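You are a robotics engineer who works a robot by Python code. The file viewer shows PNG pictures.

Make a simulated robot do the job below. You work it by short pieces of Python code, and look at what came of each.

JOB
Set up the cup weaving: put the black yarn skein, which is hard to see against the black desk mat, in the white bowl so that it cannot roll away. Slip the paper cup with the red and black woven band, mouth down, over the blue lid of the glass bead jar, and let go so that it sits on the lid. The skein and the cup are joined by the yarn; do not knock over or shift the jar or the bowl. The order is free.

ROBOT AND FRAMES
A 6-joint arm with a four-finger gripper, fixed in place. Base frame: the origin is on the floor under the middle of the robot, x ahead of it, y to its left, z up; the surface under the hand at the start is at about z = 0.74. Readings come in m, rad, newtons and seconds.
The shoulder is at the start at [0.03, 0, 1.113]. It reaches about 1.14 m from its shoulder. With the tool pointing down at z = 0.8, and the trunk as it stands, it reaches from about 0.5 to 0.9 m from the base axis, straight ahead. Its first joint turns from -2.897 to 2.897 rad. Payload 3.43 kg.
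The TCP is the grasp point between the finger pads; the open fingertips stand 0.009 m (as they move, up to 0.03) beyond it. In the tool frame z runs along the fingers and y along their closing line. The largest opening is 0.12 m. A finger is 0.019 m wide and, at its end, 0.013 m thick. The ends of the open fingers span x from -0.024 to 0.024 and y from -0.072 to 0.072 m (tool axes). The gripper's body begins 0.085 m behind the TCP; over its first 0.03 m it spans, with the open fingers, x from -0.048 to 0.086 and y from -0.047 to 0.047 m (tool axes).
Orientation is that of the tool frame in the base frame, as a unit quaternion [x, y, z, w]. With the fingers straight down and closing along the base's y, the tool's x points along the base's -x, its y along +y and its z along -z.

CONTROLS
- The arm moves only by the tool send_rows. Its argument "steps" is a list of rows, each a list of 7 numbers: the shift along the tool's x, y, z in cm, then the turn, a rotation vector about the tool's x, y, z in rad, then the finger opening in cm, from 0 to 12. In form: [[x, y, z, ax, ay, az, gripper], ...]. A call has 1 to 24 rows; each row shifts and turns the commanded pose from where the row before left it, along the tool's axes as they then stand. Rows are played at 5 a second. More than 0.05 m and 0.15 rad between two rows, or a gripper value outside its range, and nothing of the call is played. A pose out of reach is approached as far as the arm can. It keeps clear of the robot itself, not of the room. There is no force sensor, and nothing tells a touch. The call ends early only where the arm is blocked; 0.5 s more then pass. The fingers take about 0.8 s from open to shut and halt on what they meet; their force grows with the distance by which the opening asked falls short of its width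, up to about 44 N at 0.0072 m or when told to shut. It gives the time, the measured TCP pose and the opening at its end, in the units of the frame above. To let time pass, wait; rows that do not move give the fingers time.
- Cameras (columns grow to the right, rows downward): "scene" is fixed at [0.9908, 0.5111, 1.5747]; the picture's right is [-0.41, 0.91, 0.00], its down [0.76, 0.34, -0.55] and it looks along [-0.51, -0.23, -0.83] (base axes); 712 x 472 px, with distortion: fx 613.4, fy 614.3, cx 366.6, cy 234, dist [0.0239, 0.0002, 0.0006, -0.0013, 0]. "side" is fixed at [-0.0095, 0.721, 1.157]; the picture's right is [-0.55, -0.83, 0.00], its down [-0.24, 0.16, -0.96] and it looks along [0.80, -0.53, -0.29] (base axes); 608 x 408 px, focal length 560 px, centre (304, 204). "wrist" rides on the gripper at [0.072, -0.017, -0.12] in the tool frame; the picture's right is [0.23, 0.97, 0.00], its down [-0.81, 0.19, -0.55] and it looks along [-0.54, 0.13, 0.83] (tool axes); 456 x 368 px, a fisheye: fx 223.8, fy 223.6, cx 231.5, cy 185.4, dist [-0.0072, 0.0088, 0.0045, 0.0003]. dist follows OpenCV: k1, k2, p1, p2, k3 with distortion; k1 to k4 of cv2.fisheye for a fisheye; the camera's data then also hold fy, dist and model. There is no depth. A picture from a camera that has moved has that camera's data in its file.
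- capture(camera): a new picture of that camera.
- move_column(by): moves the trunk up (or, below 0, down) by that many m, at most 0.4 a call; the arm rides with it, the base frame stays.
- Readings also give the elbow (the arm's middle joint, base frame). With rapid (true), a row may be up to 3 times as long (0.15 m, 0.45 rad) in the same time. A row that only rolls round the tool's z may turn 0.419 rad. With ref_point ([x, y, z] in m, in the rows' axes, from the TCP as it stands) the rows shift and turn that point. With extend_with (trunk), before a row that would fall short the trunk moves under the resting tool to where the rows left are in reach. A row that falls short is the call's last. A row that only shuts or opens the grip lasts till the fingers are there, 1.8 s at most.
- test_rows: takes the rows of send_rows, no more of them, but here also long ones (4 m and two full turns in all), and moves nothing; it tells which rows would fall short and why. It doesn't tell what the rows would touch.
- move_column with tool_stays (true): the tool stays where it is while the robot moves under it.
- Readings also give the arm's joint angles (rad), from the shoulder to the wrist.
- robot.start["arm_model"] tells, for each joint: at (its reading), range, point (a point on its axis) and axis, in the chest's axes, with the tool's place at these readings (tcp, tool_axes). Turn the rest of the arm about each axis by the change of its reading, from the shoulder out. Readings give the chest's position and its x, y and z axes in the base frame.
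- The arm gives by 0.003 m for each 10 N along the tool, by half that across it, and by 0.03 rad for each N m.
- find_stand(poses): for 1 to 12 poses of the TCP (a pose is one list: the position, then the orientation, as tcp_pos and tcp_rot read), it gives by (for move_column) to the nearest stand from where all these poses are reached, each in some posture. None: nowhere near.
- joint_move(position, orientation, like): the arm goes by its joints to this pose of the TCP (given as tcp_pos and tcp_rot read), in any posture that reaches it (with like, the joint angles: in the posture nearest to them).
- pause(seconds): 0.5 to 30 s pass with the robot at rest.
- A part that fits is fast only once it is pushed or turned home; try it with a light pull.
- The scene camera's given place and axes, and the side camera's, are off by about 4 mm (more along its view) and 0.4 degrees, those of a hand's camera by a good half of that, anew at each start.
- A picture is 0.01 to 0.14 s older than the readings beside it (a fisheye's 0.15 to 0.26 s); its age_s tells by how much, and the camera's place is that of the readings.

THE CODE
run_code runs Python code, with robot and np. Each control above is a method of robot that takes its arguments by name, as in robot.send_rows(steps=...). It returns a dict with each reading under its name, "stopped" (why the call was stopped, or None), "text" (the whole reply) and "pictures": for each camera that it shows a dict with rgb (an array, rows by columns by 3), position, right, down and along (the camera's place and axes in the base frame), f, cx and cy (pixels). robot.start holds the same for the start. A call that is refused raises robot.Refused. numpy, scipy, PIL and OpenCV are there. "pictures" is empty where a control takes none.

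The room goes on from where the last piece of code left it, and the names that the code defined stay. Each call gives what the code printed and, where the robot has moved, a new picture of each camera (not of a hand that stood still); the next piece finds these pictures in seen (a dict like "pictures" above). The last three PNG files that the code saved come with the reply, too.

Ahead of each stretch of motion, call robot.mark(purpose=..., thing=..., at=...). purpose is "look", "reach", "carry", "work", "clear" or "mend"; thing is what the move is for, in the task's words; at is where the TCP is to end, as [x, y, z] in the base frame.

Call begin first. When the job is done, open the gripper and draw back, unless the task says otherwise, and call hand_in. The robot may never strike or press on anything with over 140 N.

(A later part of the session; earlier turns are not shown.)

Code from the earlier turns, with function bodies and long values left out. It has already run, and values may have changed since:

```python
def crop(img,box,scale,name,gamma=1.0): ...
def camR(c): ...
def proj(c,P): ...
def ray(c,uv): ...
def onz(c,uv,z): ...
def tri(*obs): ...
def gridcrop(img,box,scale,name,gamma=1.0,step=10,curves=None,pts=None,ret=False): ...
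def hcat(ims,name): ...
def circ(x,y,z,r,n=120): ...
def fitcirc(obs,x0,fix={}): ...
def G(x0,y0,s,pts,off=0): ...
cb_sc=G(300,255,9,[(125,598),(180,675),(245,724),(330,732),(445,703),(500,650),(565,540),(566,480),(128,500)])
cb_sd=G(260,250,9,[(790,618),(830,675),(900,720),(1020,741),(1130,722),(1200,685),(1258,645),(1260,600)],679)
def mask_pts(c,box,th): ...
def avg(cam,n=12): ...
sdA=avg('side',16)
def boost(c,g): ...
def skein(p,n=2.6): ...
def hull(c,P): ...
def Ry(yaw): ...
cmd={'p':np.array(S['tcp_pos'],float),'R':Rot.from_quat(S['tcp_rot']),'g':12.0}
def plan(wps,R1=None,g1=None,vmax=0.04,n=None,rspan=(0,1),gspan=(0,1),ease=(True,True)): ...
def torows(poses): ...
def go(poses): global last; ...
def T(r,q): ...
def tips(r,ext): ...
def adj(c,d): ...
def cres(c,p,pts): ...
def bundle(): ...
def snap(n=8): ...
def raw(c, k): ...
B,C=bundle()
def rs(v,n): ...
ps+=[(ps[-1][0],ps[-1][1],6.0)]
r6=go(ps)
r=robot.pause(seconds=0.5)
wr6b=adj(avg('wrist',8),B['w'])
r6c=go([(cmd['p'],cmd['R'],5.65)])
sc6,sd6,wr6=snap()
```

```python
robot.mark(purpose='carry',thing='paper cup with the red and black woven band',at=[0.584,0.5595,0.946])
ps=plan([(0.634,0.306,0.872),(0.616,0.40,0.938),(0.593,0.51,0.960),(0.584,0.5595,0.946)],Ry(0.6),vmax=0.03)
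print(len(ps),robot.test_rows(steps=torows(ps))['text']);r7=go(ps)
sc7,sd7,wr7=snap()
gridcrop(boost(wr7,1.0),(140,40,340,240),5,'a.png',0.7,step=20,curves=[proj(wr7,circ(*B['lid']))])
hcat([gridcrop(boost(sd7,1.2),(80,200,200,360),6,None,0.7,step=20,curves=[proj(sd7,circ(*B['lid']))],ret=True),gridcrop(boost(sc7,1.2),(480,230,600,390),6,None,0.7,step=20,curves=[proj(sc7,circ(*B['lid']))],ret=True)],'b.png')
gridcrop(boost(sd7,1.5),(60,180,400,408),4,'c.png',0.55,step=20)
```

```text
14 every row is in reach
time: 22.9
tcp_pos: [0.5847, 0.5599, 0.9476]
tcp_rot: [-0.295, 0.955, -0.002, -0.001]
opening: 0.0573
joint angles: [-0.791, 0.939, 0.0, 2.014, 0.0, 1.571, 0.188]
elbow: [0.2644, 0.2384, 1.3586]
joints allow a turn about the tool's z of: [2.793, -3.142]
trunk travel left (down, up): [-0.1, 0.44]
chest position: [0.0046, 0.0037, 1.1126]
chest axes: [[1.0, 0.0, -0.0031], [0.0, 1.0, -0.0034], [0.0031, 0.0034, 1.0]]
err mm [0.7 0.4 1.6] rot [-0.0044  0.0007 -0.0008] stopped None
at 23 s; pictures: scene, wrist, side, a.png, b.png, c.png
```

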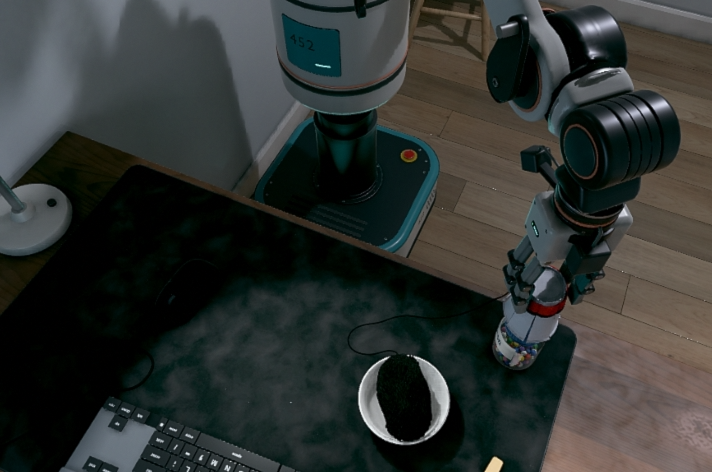

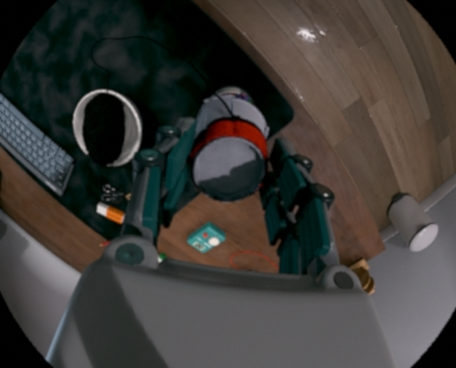

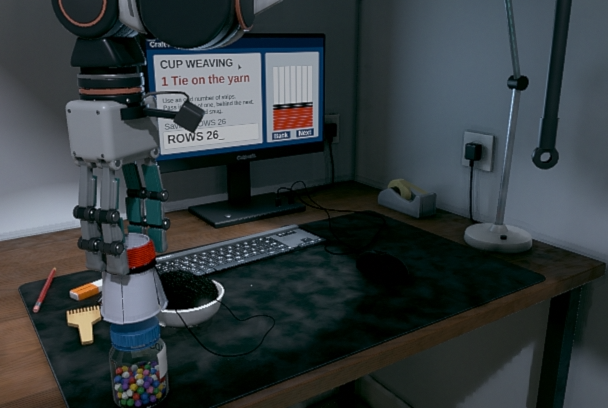

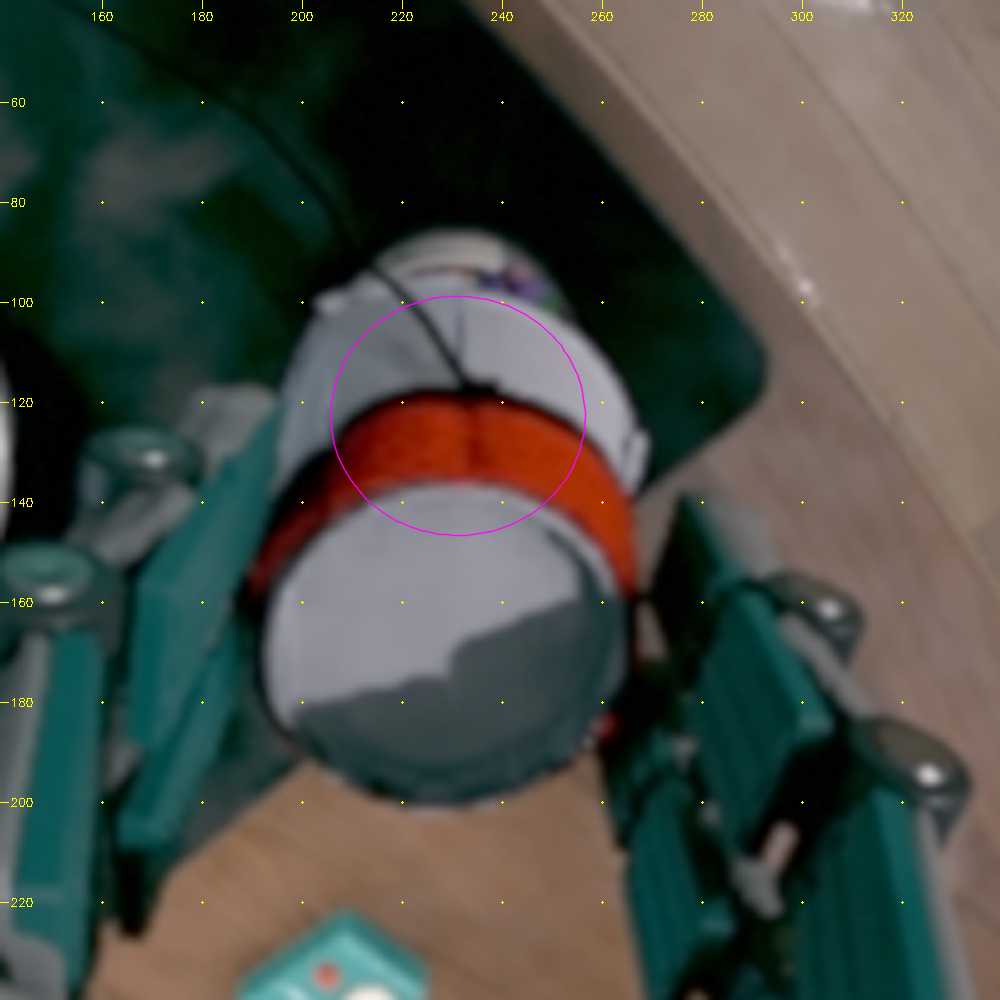

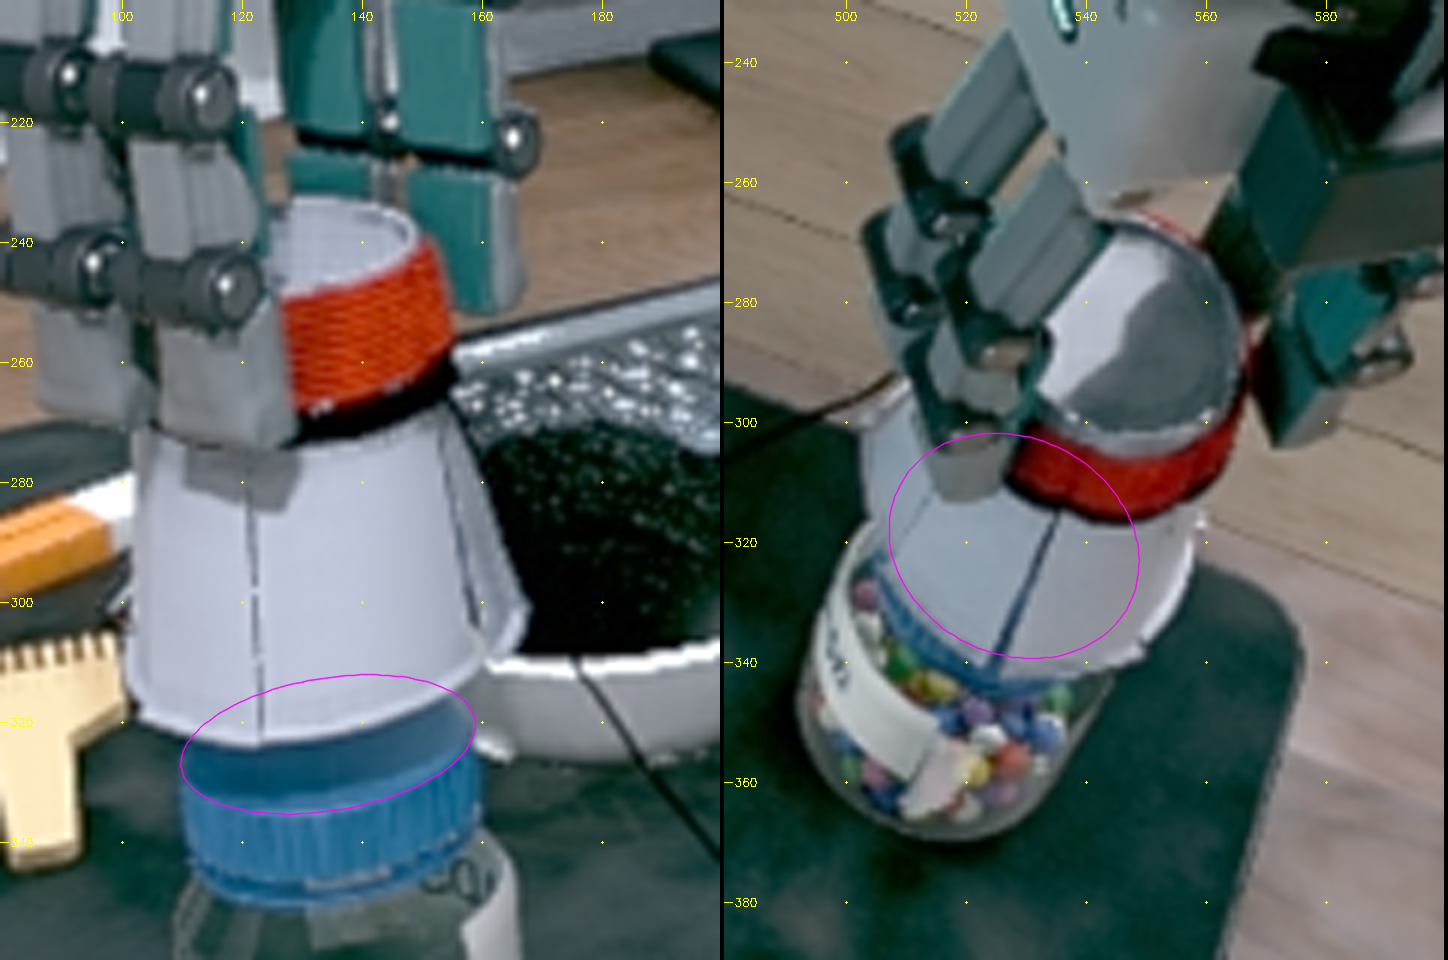

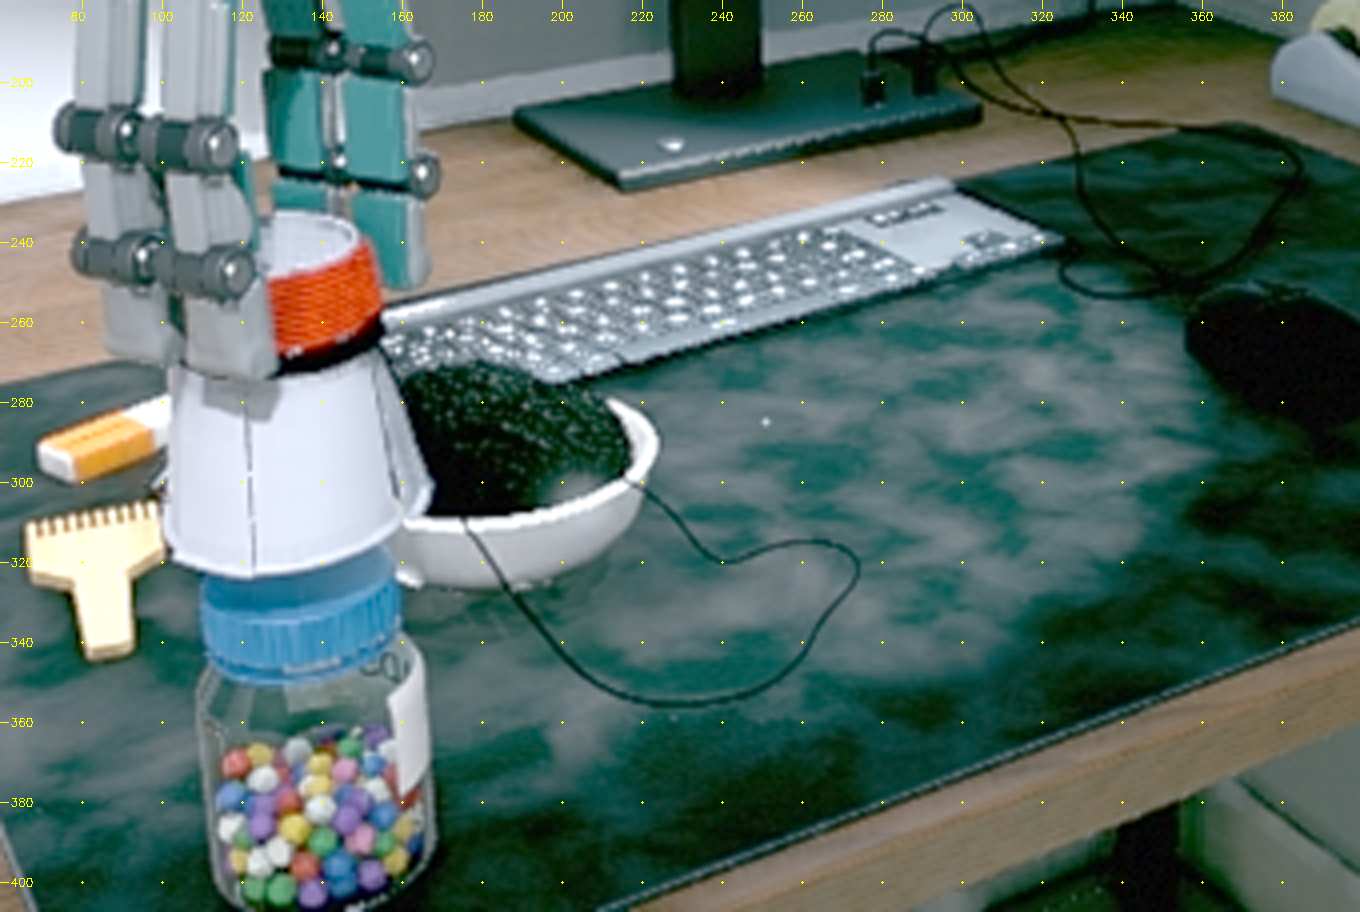

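```python
m_sd=G(80,200,6,[(122,680),(138,720),(200,738),(260,745),(340,733),(420,705),(480,672),(520,640),(530,605)])
m_sc=G(480,230,6,[(860,440),(862,490),(878,545),(930,625),(985,668),(1060,678),(1140,658),(1185,595),(1207,525),(880,400)],724)
print('mouth',fitcirc([(C['sc'],m_sc),(C['sd'],m_sd)],[.584,.56,.858,.038]))
print('mouth at start',fitcirc([(C['sc'],cb_sc),(C['sd'],cb_sd)],[.634,.30,.745,.038]))
t_sc=G(480,230,6,[(1120,213),(1180,235),(1225,290),(1243,350),(1225,410),(1180,436),(1120,438),(1065,420),(1038,385)],724)
t_sd=G(80,200,6,[(290,200),(330,196),(380,203),(412,222),(412,245),(370,273),(320,288),(285,292)])
print('top',fitcirc([(C['sc'],t_sc),(C['sd'],t_sd)],[.584,.56,.94,.026]))
print('lid',B['lid'])
# jar profile
cur=[circ(*B['lid'][:2],z,r) for z,r in[(.8385,.0272),(.820,.0272),(.805,.032),(.75,.032)]]
gridcrop(boost(sdA,1.5),(100,305,180,408),9,'a.png',0.6,curves=[proj(C['sd'],q) for q in cur])
```

```text
mouth (array([0.5853, 0.5592, 0.8587, 0.0377]), 1.16)
mouth at start (array([0.6357, 0.3005, 0.744 , 0.0385]), 0.82)
top (array([0.5852, 0.5595, 0.9397, 0.0247]), 0.67)
lid [0.58371147 0.55965075 0.83846647 0.02718949]
at 23 s; pictures: a.png
```

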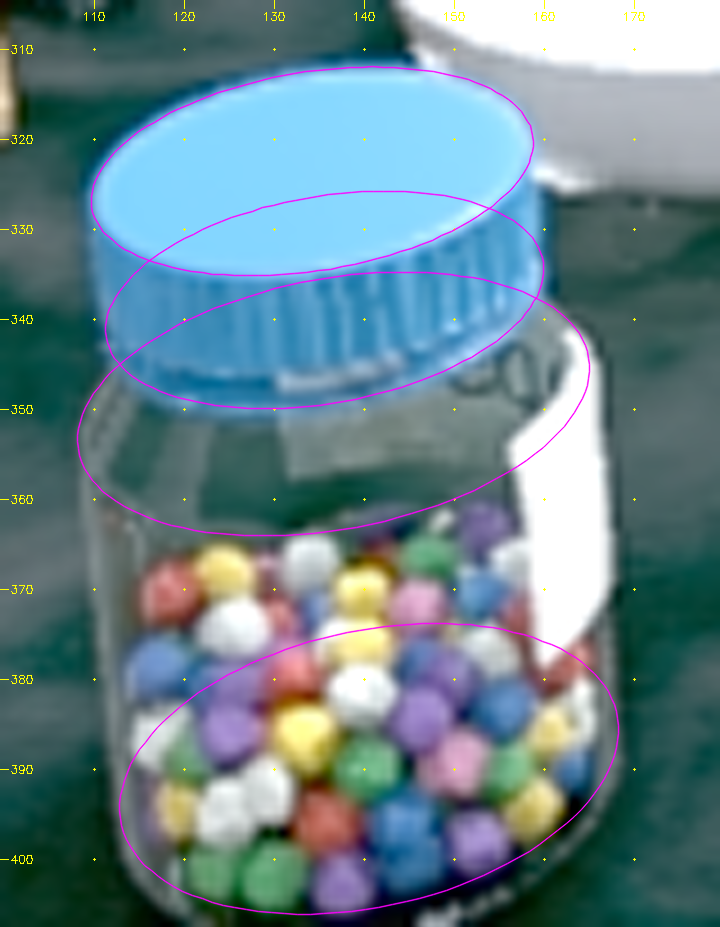

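```python
robot.mark(purpose='carry',thing='paper cup with the red and black woven band',at=[0.5828,0.5598,0.877])
ps=plan([(0.5829,0.5598,0.932),(0.5828,0.5598,0.877)],vmax=0.013)
print(len(ps));r8=go(ps)
sc8,sd8,wr8=snap()
gridcrop(boost(wr8,1.0),(140,40,340,240),5,'a.png',0.7,step=20,curves=[proj(wr8,circ(*B['lid']))])
cur=[circ(*B['lid'][:2],z,r) for z,r in[(.8385,.0272),(.75,.032)]]
hcat([gridcrop(boost(sd8,1.2),(80,248,200,408),6,None,0.7,step=20,curves=[proj(sd8,q) for q in cur],ret=True),gridcrop(boost(sc8,1.2),(470,240,590,400),6,None,0.7,step=20,curves=[proj(sc8,q) for q in cur],ret=True)],'b.png')
```

```text
8
time: 24.8
tcp_pos: [0.5831, 0.5601, 0.8784]
tcp_rot: [-0.295, 0.955, -0.001, -0.002]
opening: 0.0573
joint angles: [-0.791, 1.028, 0.0, 2.124, 0.0, 1.569, 0.19]
elbow: [0.2798, 0.252, 1.3309]
joints allow a turn about the tool's z of: [2.793, -3.142]
trunk travel left (down, up): [-0.1, 0.44]
chest position: [0.0046, 0.0037, 1.1126]
chest axes: [[1.0, 0.0, -0.0032], [0.0, 1.0, -0.0034], [0.0032, 0.0034, 1.0]]
err mm [0.3 0.3 1.4] rot [-0.0031  0.0032 -0.0008] stopped None
at 25 s; pictures: scene, wrist, side, a.png, b.png
```

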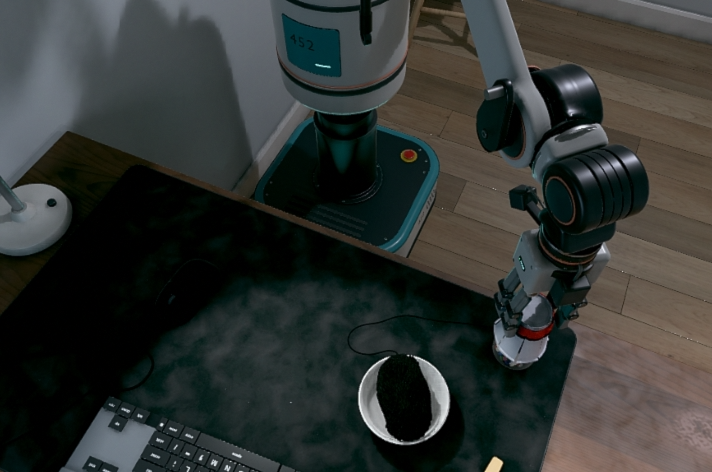

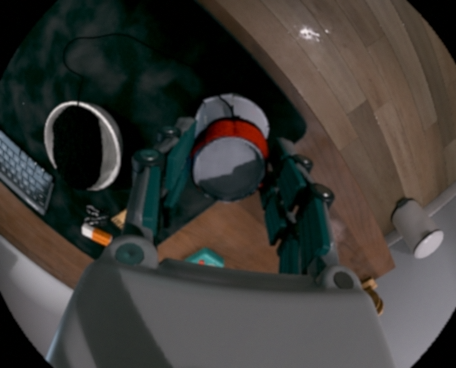

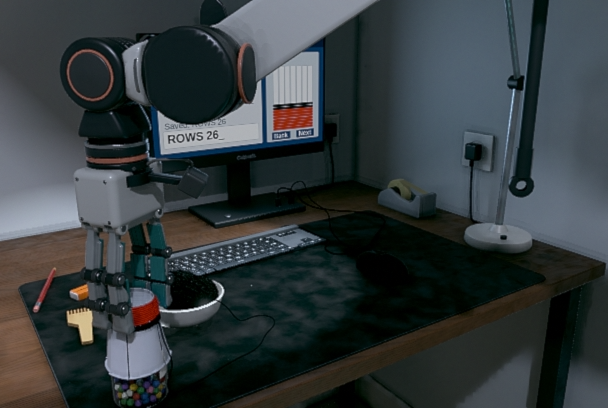

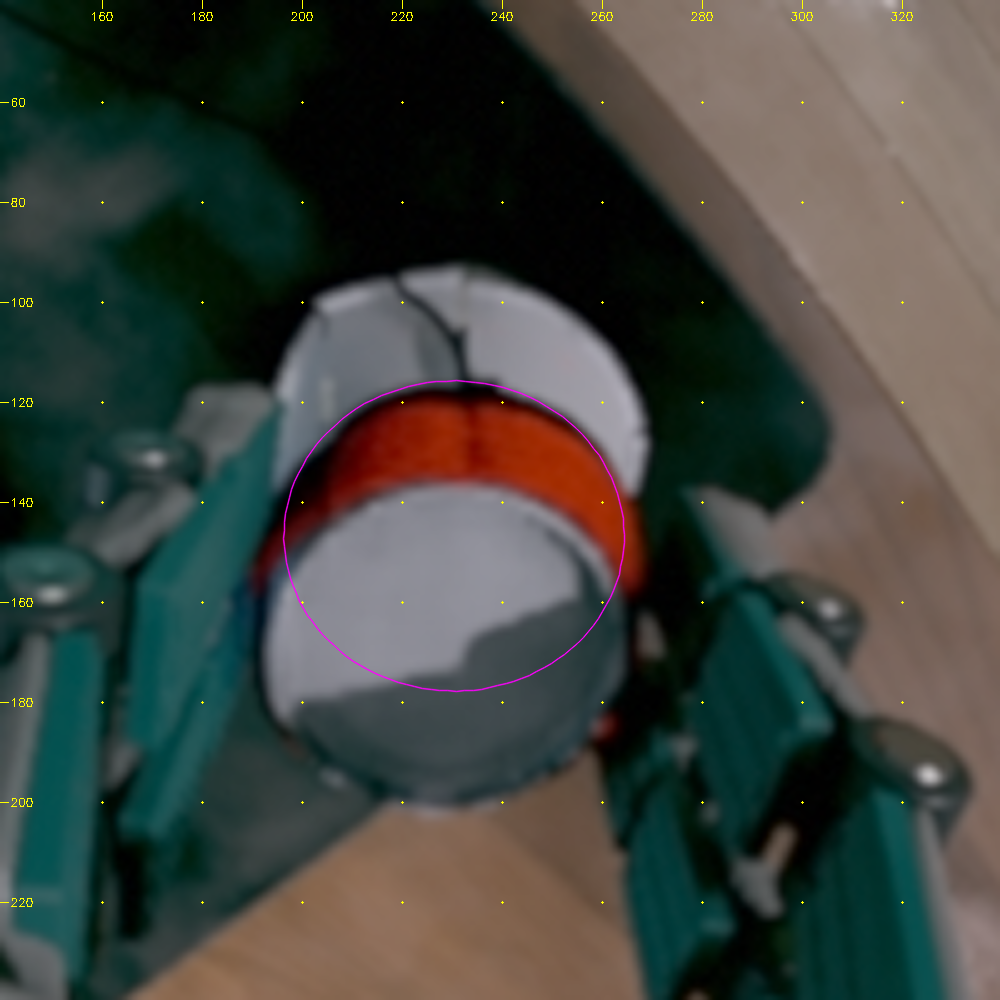

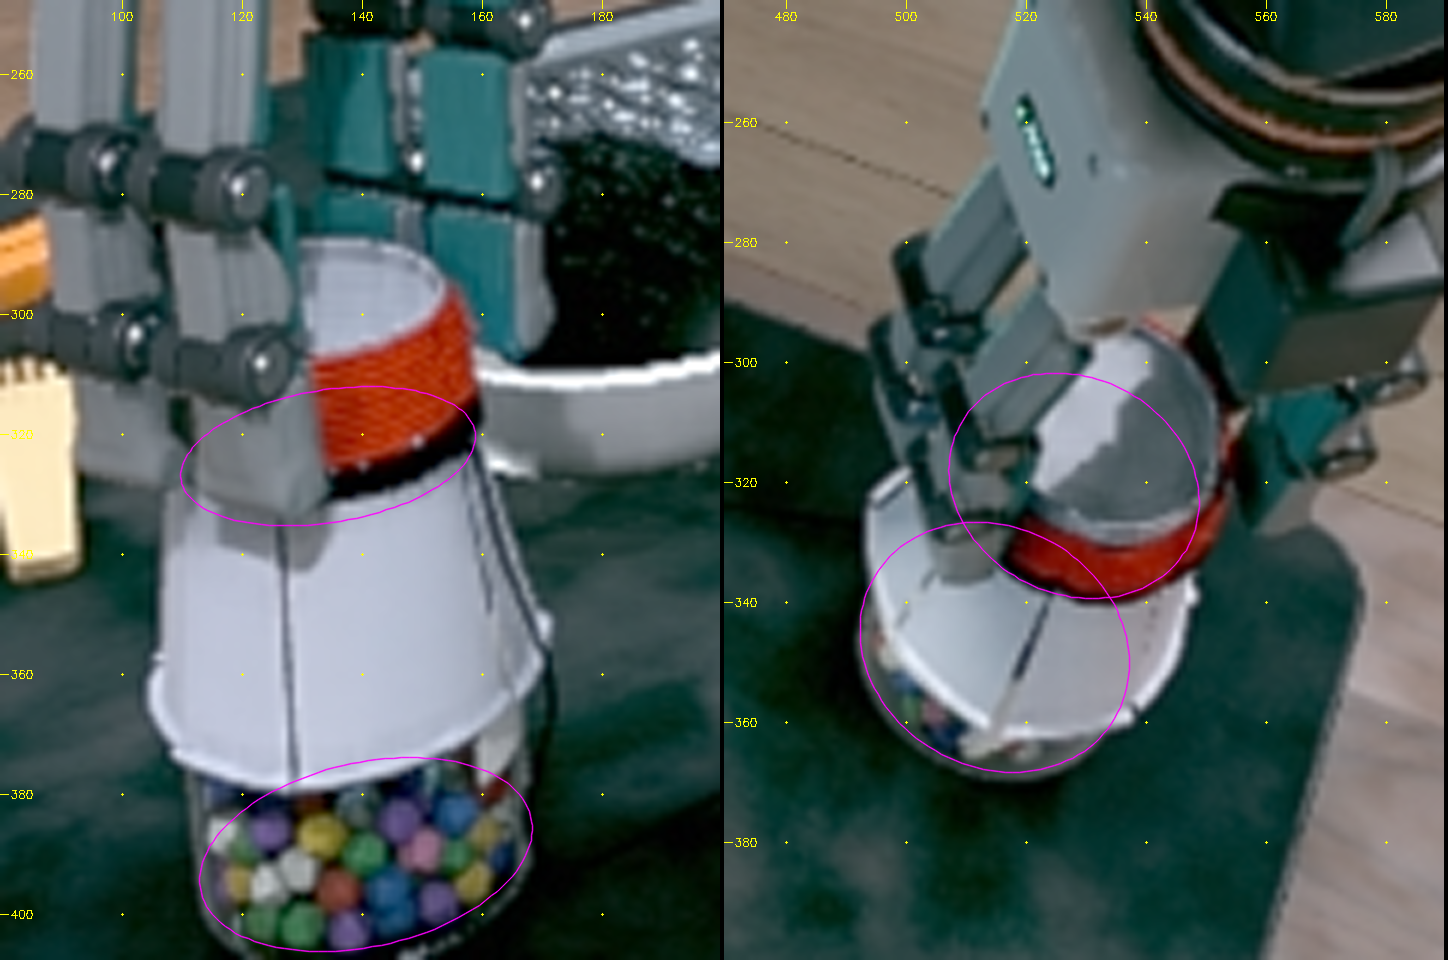

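```python
sc8,sd8,wr8=snap(16)
hcat([gridcrop(boost(wr7,2.0),(175,80,285,215),7,None,0.8,step=20,ret=True),gridcrop(boost(wr8,2.0),(175,80,285,215),7,None,0.8,step=20,ret=True)],'a.png')
hcat([gridcrop(boost(sd7,1.6),(95,222,175,332),8,None,0.9,step=20,ret=True),gridcrop(boost(sd8,1.6),(99,278,179,388),8,None,0.9,step=20,ret=True)],'b.png')
```

```text
at 25 s; pictures: a.png, b.png
```

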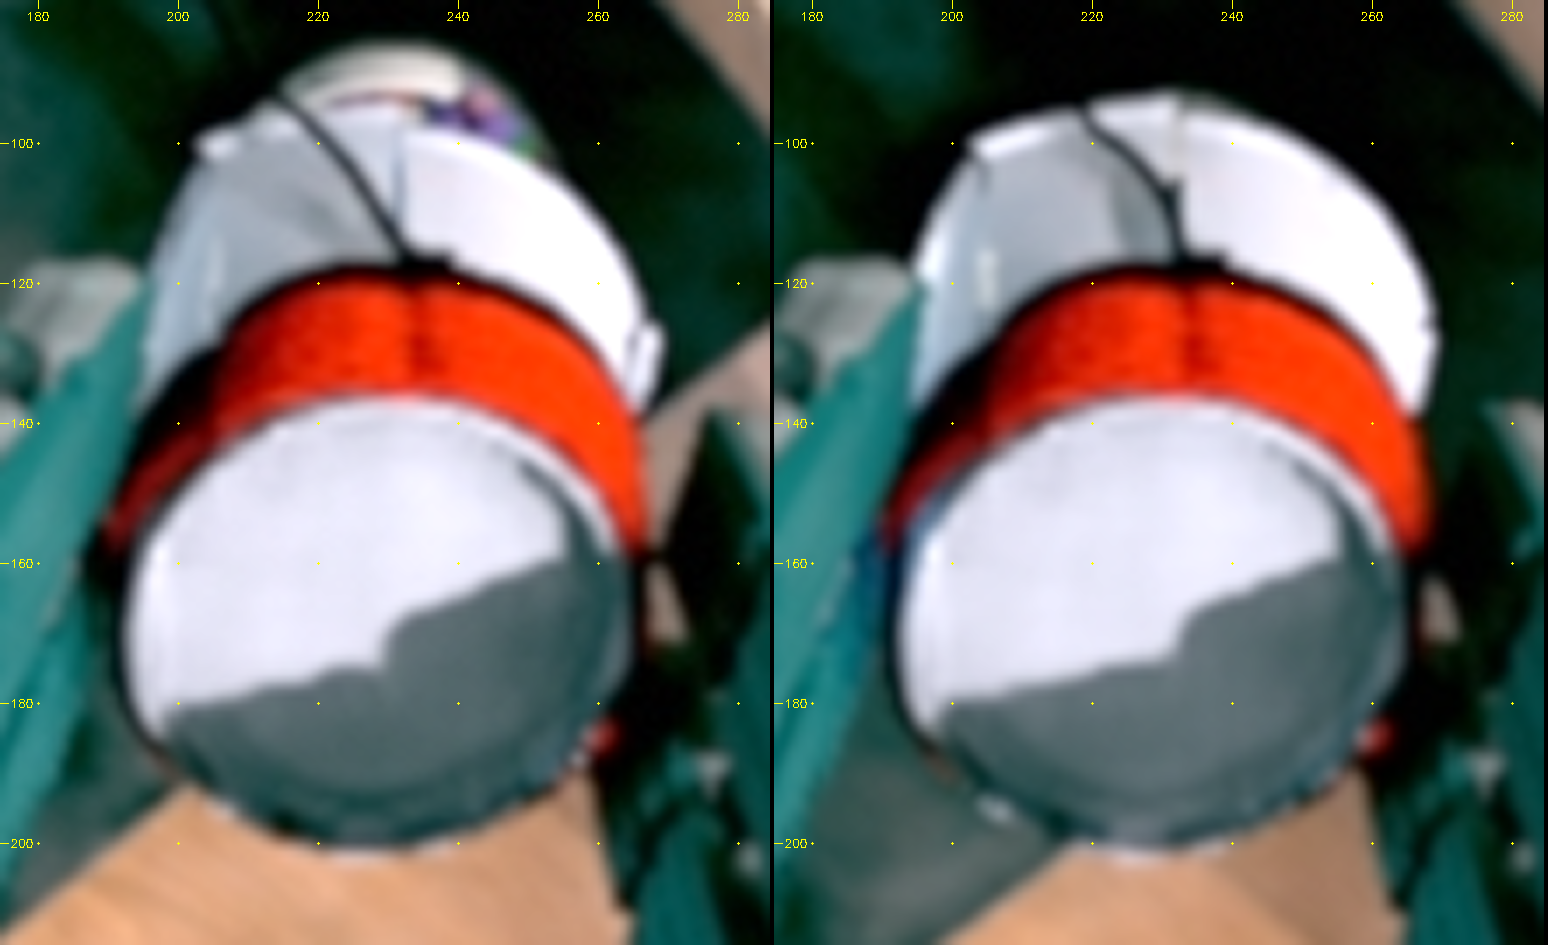

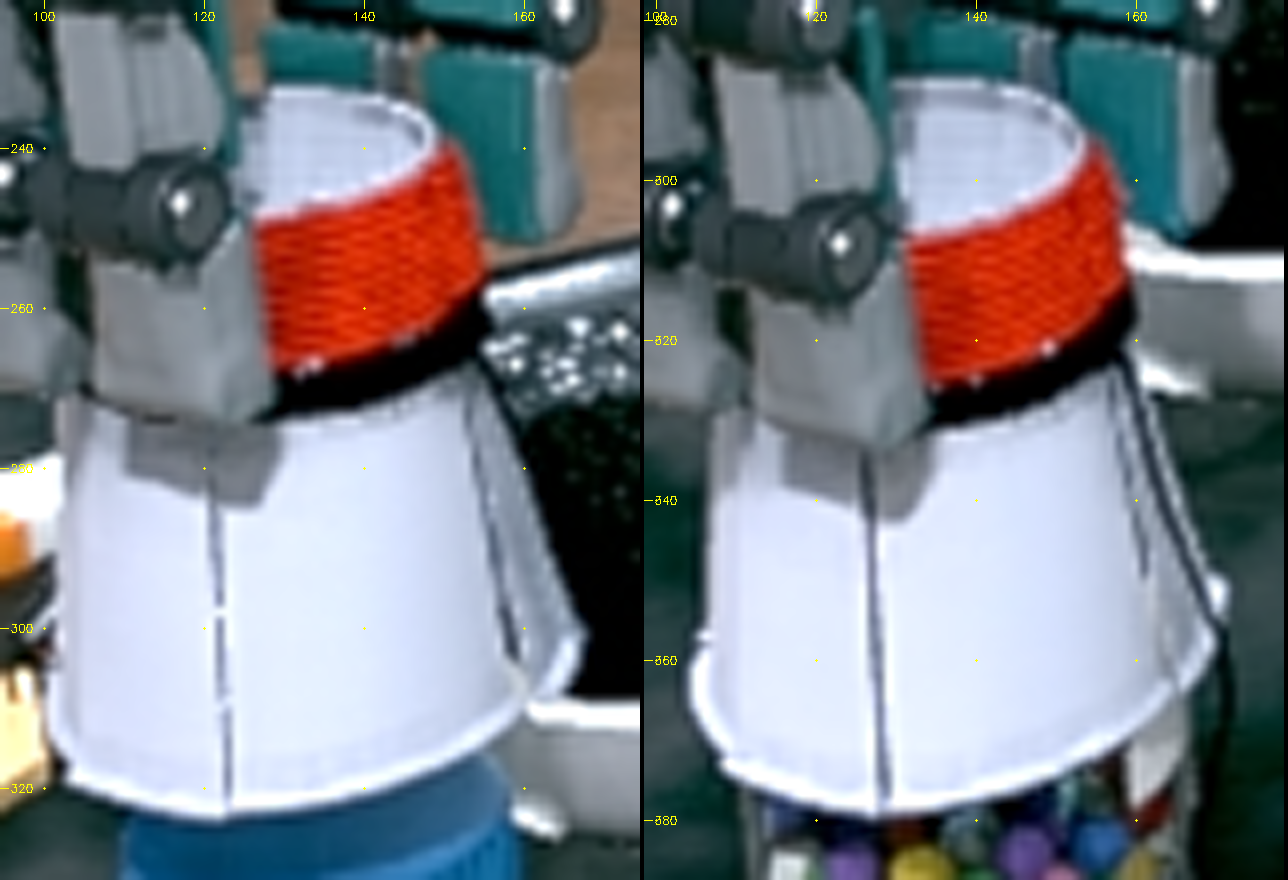

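```python
robot.mark(purpose='carry',thing='paper cup with the red and black woven band',at=[0.5828,0.5598,0.870])
ps=plan([(0.5828,0.5598,0.870)],n=3)
r9=go(ps)
sc9,sd9,wr9=snap(12)
hcat([gridcrop(boost(wr8,2.0),(175,80,285,215),7,None,0.8,step=20,ret=True),gridcrop(boost(wr9,2.0),(175,80,285,215),7,None,0.8,step=20,ret=True)],'a.png')
hcat([gridcrop(boost(sd8,1.6),(95,278,180,408),7,None,0.9,step=10,ret=True),gridcrop(boost(sd9,1.6),(95,278,180,408),7,None,0.9,step=10,ret=True)],'b.png')
```

```text
time: 25.5
tcp_pos: [0.5831, 0.5589, 0.8738]
tcp_rot: [-0.295, 0.955, -0.001, -0.002]
opening: 0.0573
joint angles: [-0.791, 1.035, 0.0, 2.133, 0.0, 1.569, 0.19]
elbow: [0.2812, 0.2515, 1.3268]
joints allow a turn about the tool's z of: [2.793, -3.142]
trunk travel left (down, up): [-0.1, 0.44]
chest position: [0.0044, 0.0034, 1.1127]
chest axes: [[1.0, 0.0, -0.003], [0.0, 1.0, -0.0031], [0.003, 0.0031, 1.0]]
err mm [ 0.3 -0.9  3.8] rot [-0.0031  0.0032 -0.0008] stopped None
at 26 s; pictures: scene, wrist, side, a.png, b.png
```

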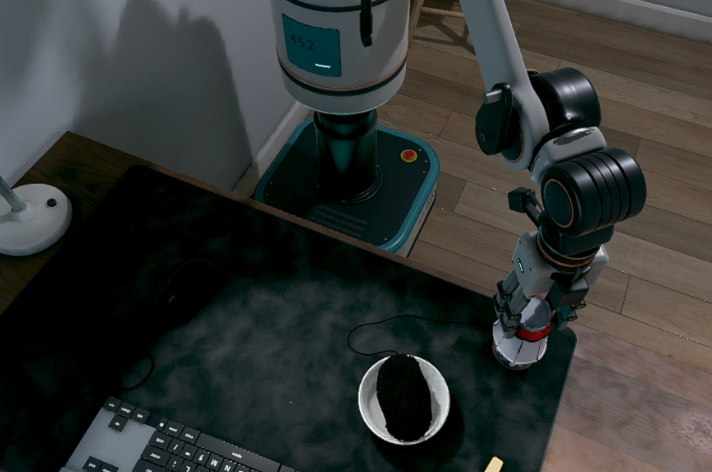

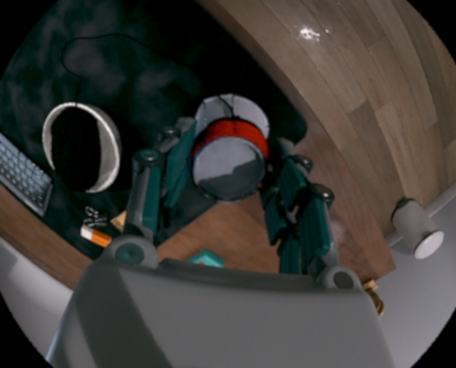

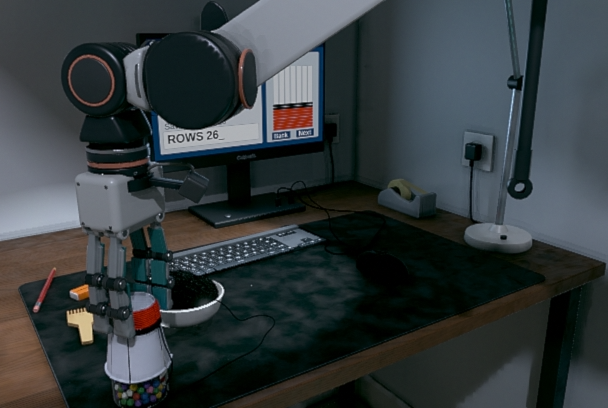

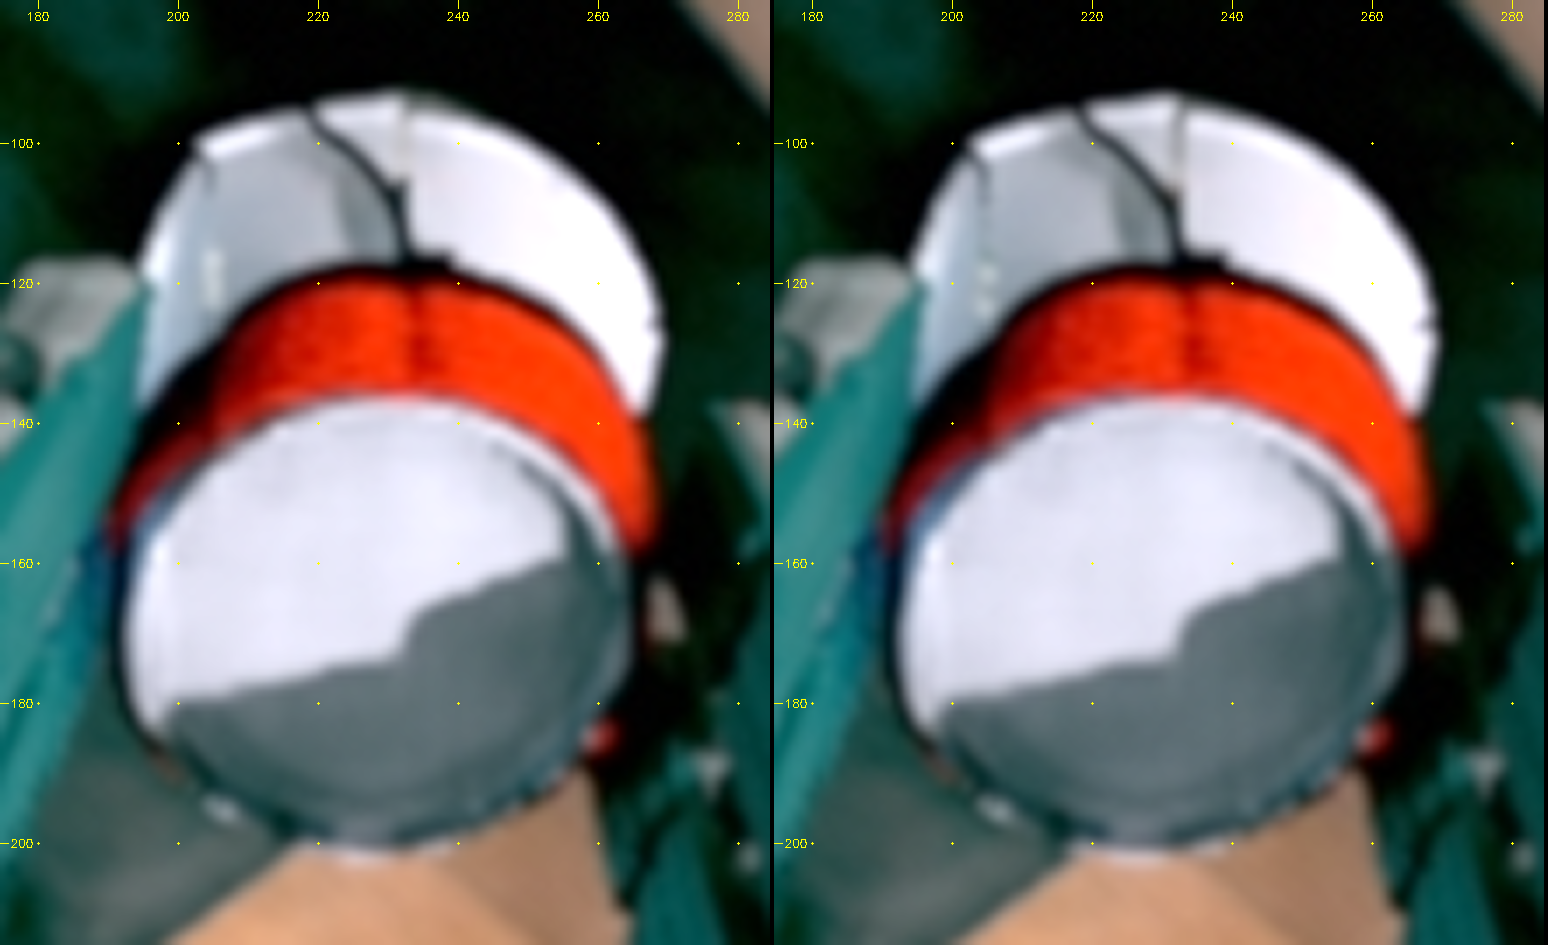

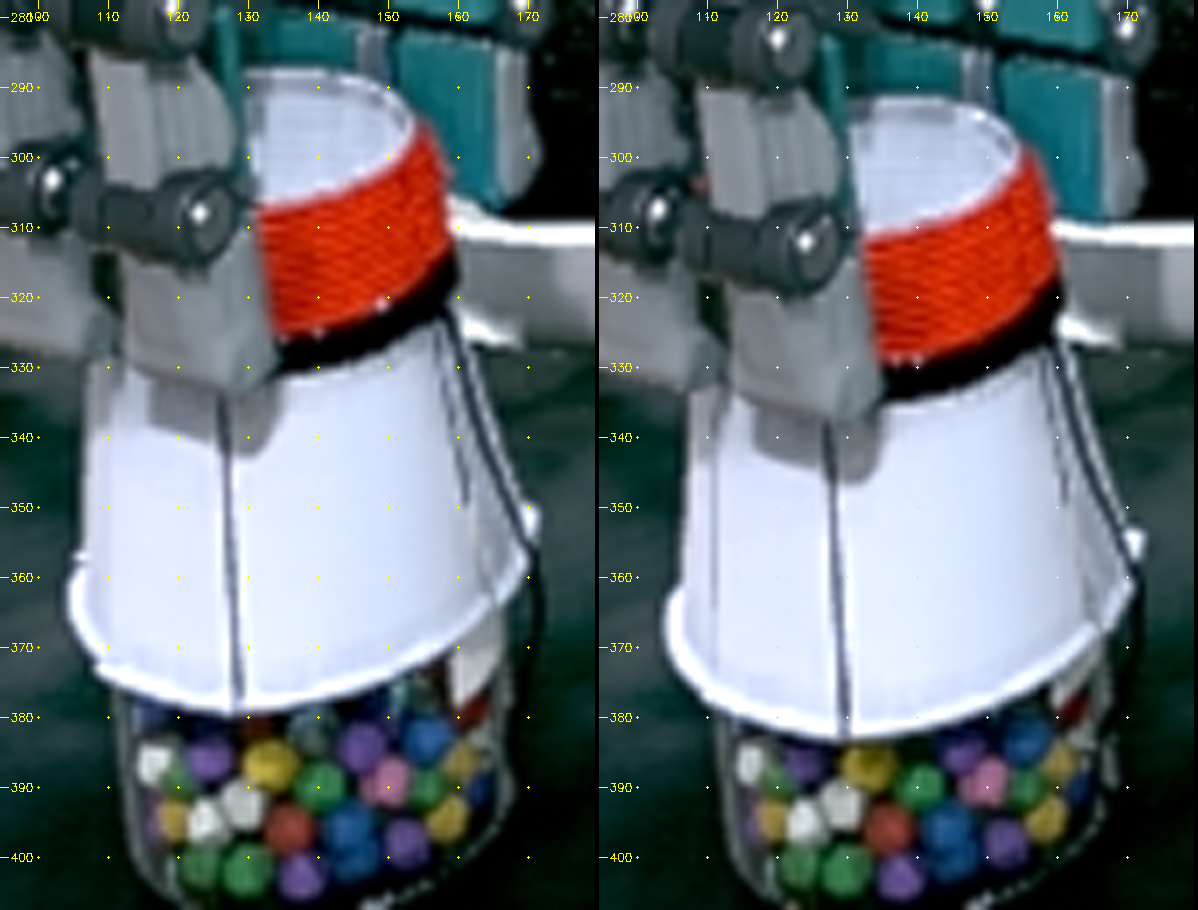

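```python
robot.mark(purpose='clear',thing='paper cup with the red and black woven band',at=[0.5828,0.5598,0.965])
p=cmd['p'].copy();R=cmd['R']
go([(p,R,8.0)])
ps=plan([(0.5828,0.5598,0.965)],g1=10.0,vmax=0.03,gspan=(0,.5))
r10=go(ps)
scF,sdF,wrF=snap(12)
gridcrop(boost(wrF,1.5),(50,20,330,220),4,'a.png',0.7,step=20,curves=[proj(wrF,circ(*B['lid']))])
cur=[circ(*B['lid'][:2],z,r) for z,r in[(.8385,.0272),(.75,.032)]]+[circ(*B['bowl'])]
gridcrop(boost(sdF,1.5),(80,248,300,408),6,'b.png',0.7,step=20,curves=[proj(sdF,q) for q in cur])
gridcrop(boost(scF,1.5),(335,270,590,460),5,'c.png',0.7,step=20,curves=[proj(scF,q) for q in cur])
```

```text
time: 26.2
tcp_pos: [0.5829, 0.5601, 0.8712]
tcp_rot: [-0.295, 0.955, -0.002, -0.001]
opening: 0.0796
joint angles: [-0.791, 1.037, 0.0, 2.136, 0.0, 1.571, 0.19]
elbow: [0.2834, 0.2552, 1.3253]
joints allow a turn about the tool's z of: [2.793, -3.142]
trunk travel left (down, up): [-0.1, 0.44]
chest position: [0.0046, 0.0036, 1.1126]
chest axes: [[1.0, 0.0, -0.0031], [0.0, 1.0, -0.0034], [0.0031, 0.0034, 1.0]]
err mm [0.1 0.3 1.2] rot [-0.0044  0.0007 -0.0008] stopped None
time: 27.7
tcp_pos: [0.5815, 0.5591, 0.9661]
tcp_rot: [-0.296, 0.955, -0.001, 0.001]
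opening: 0.1
joint angles: [-0.792, 0.913, 0.0, 1.984, -0.003, 1.566, 0.192]
elbow: [0.2598, 0.2345, 1.3667]
joints allow a turn about the tool's z of: [2.793, -3.142]
trunk travel left (down, up): [-0.1, 0.44]
chest position: [0.0045, 0.0036, 1.1126]
chest axes: [[1.0, 0.0, -0.0031], [0.0, 1.0, -0.0034], [0.0031, 0.0034, 1.0]]
err mm [-1.3 -0.7  1.1] rot [-0.0013 -0.0025  0.0011] stopped None
at 28 s; pictures: scene, wrist, side, a.png, b.png, c.png
```

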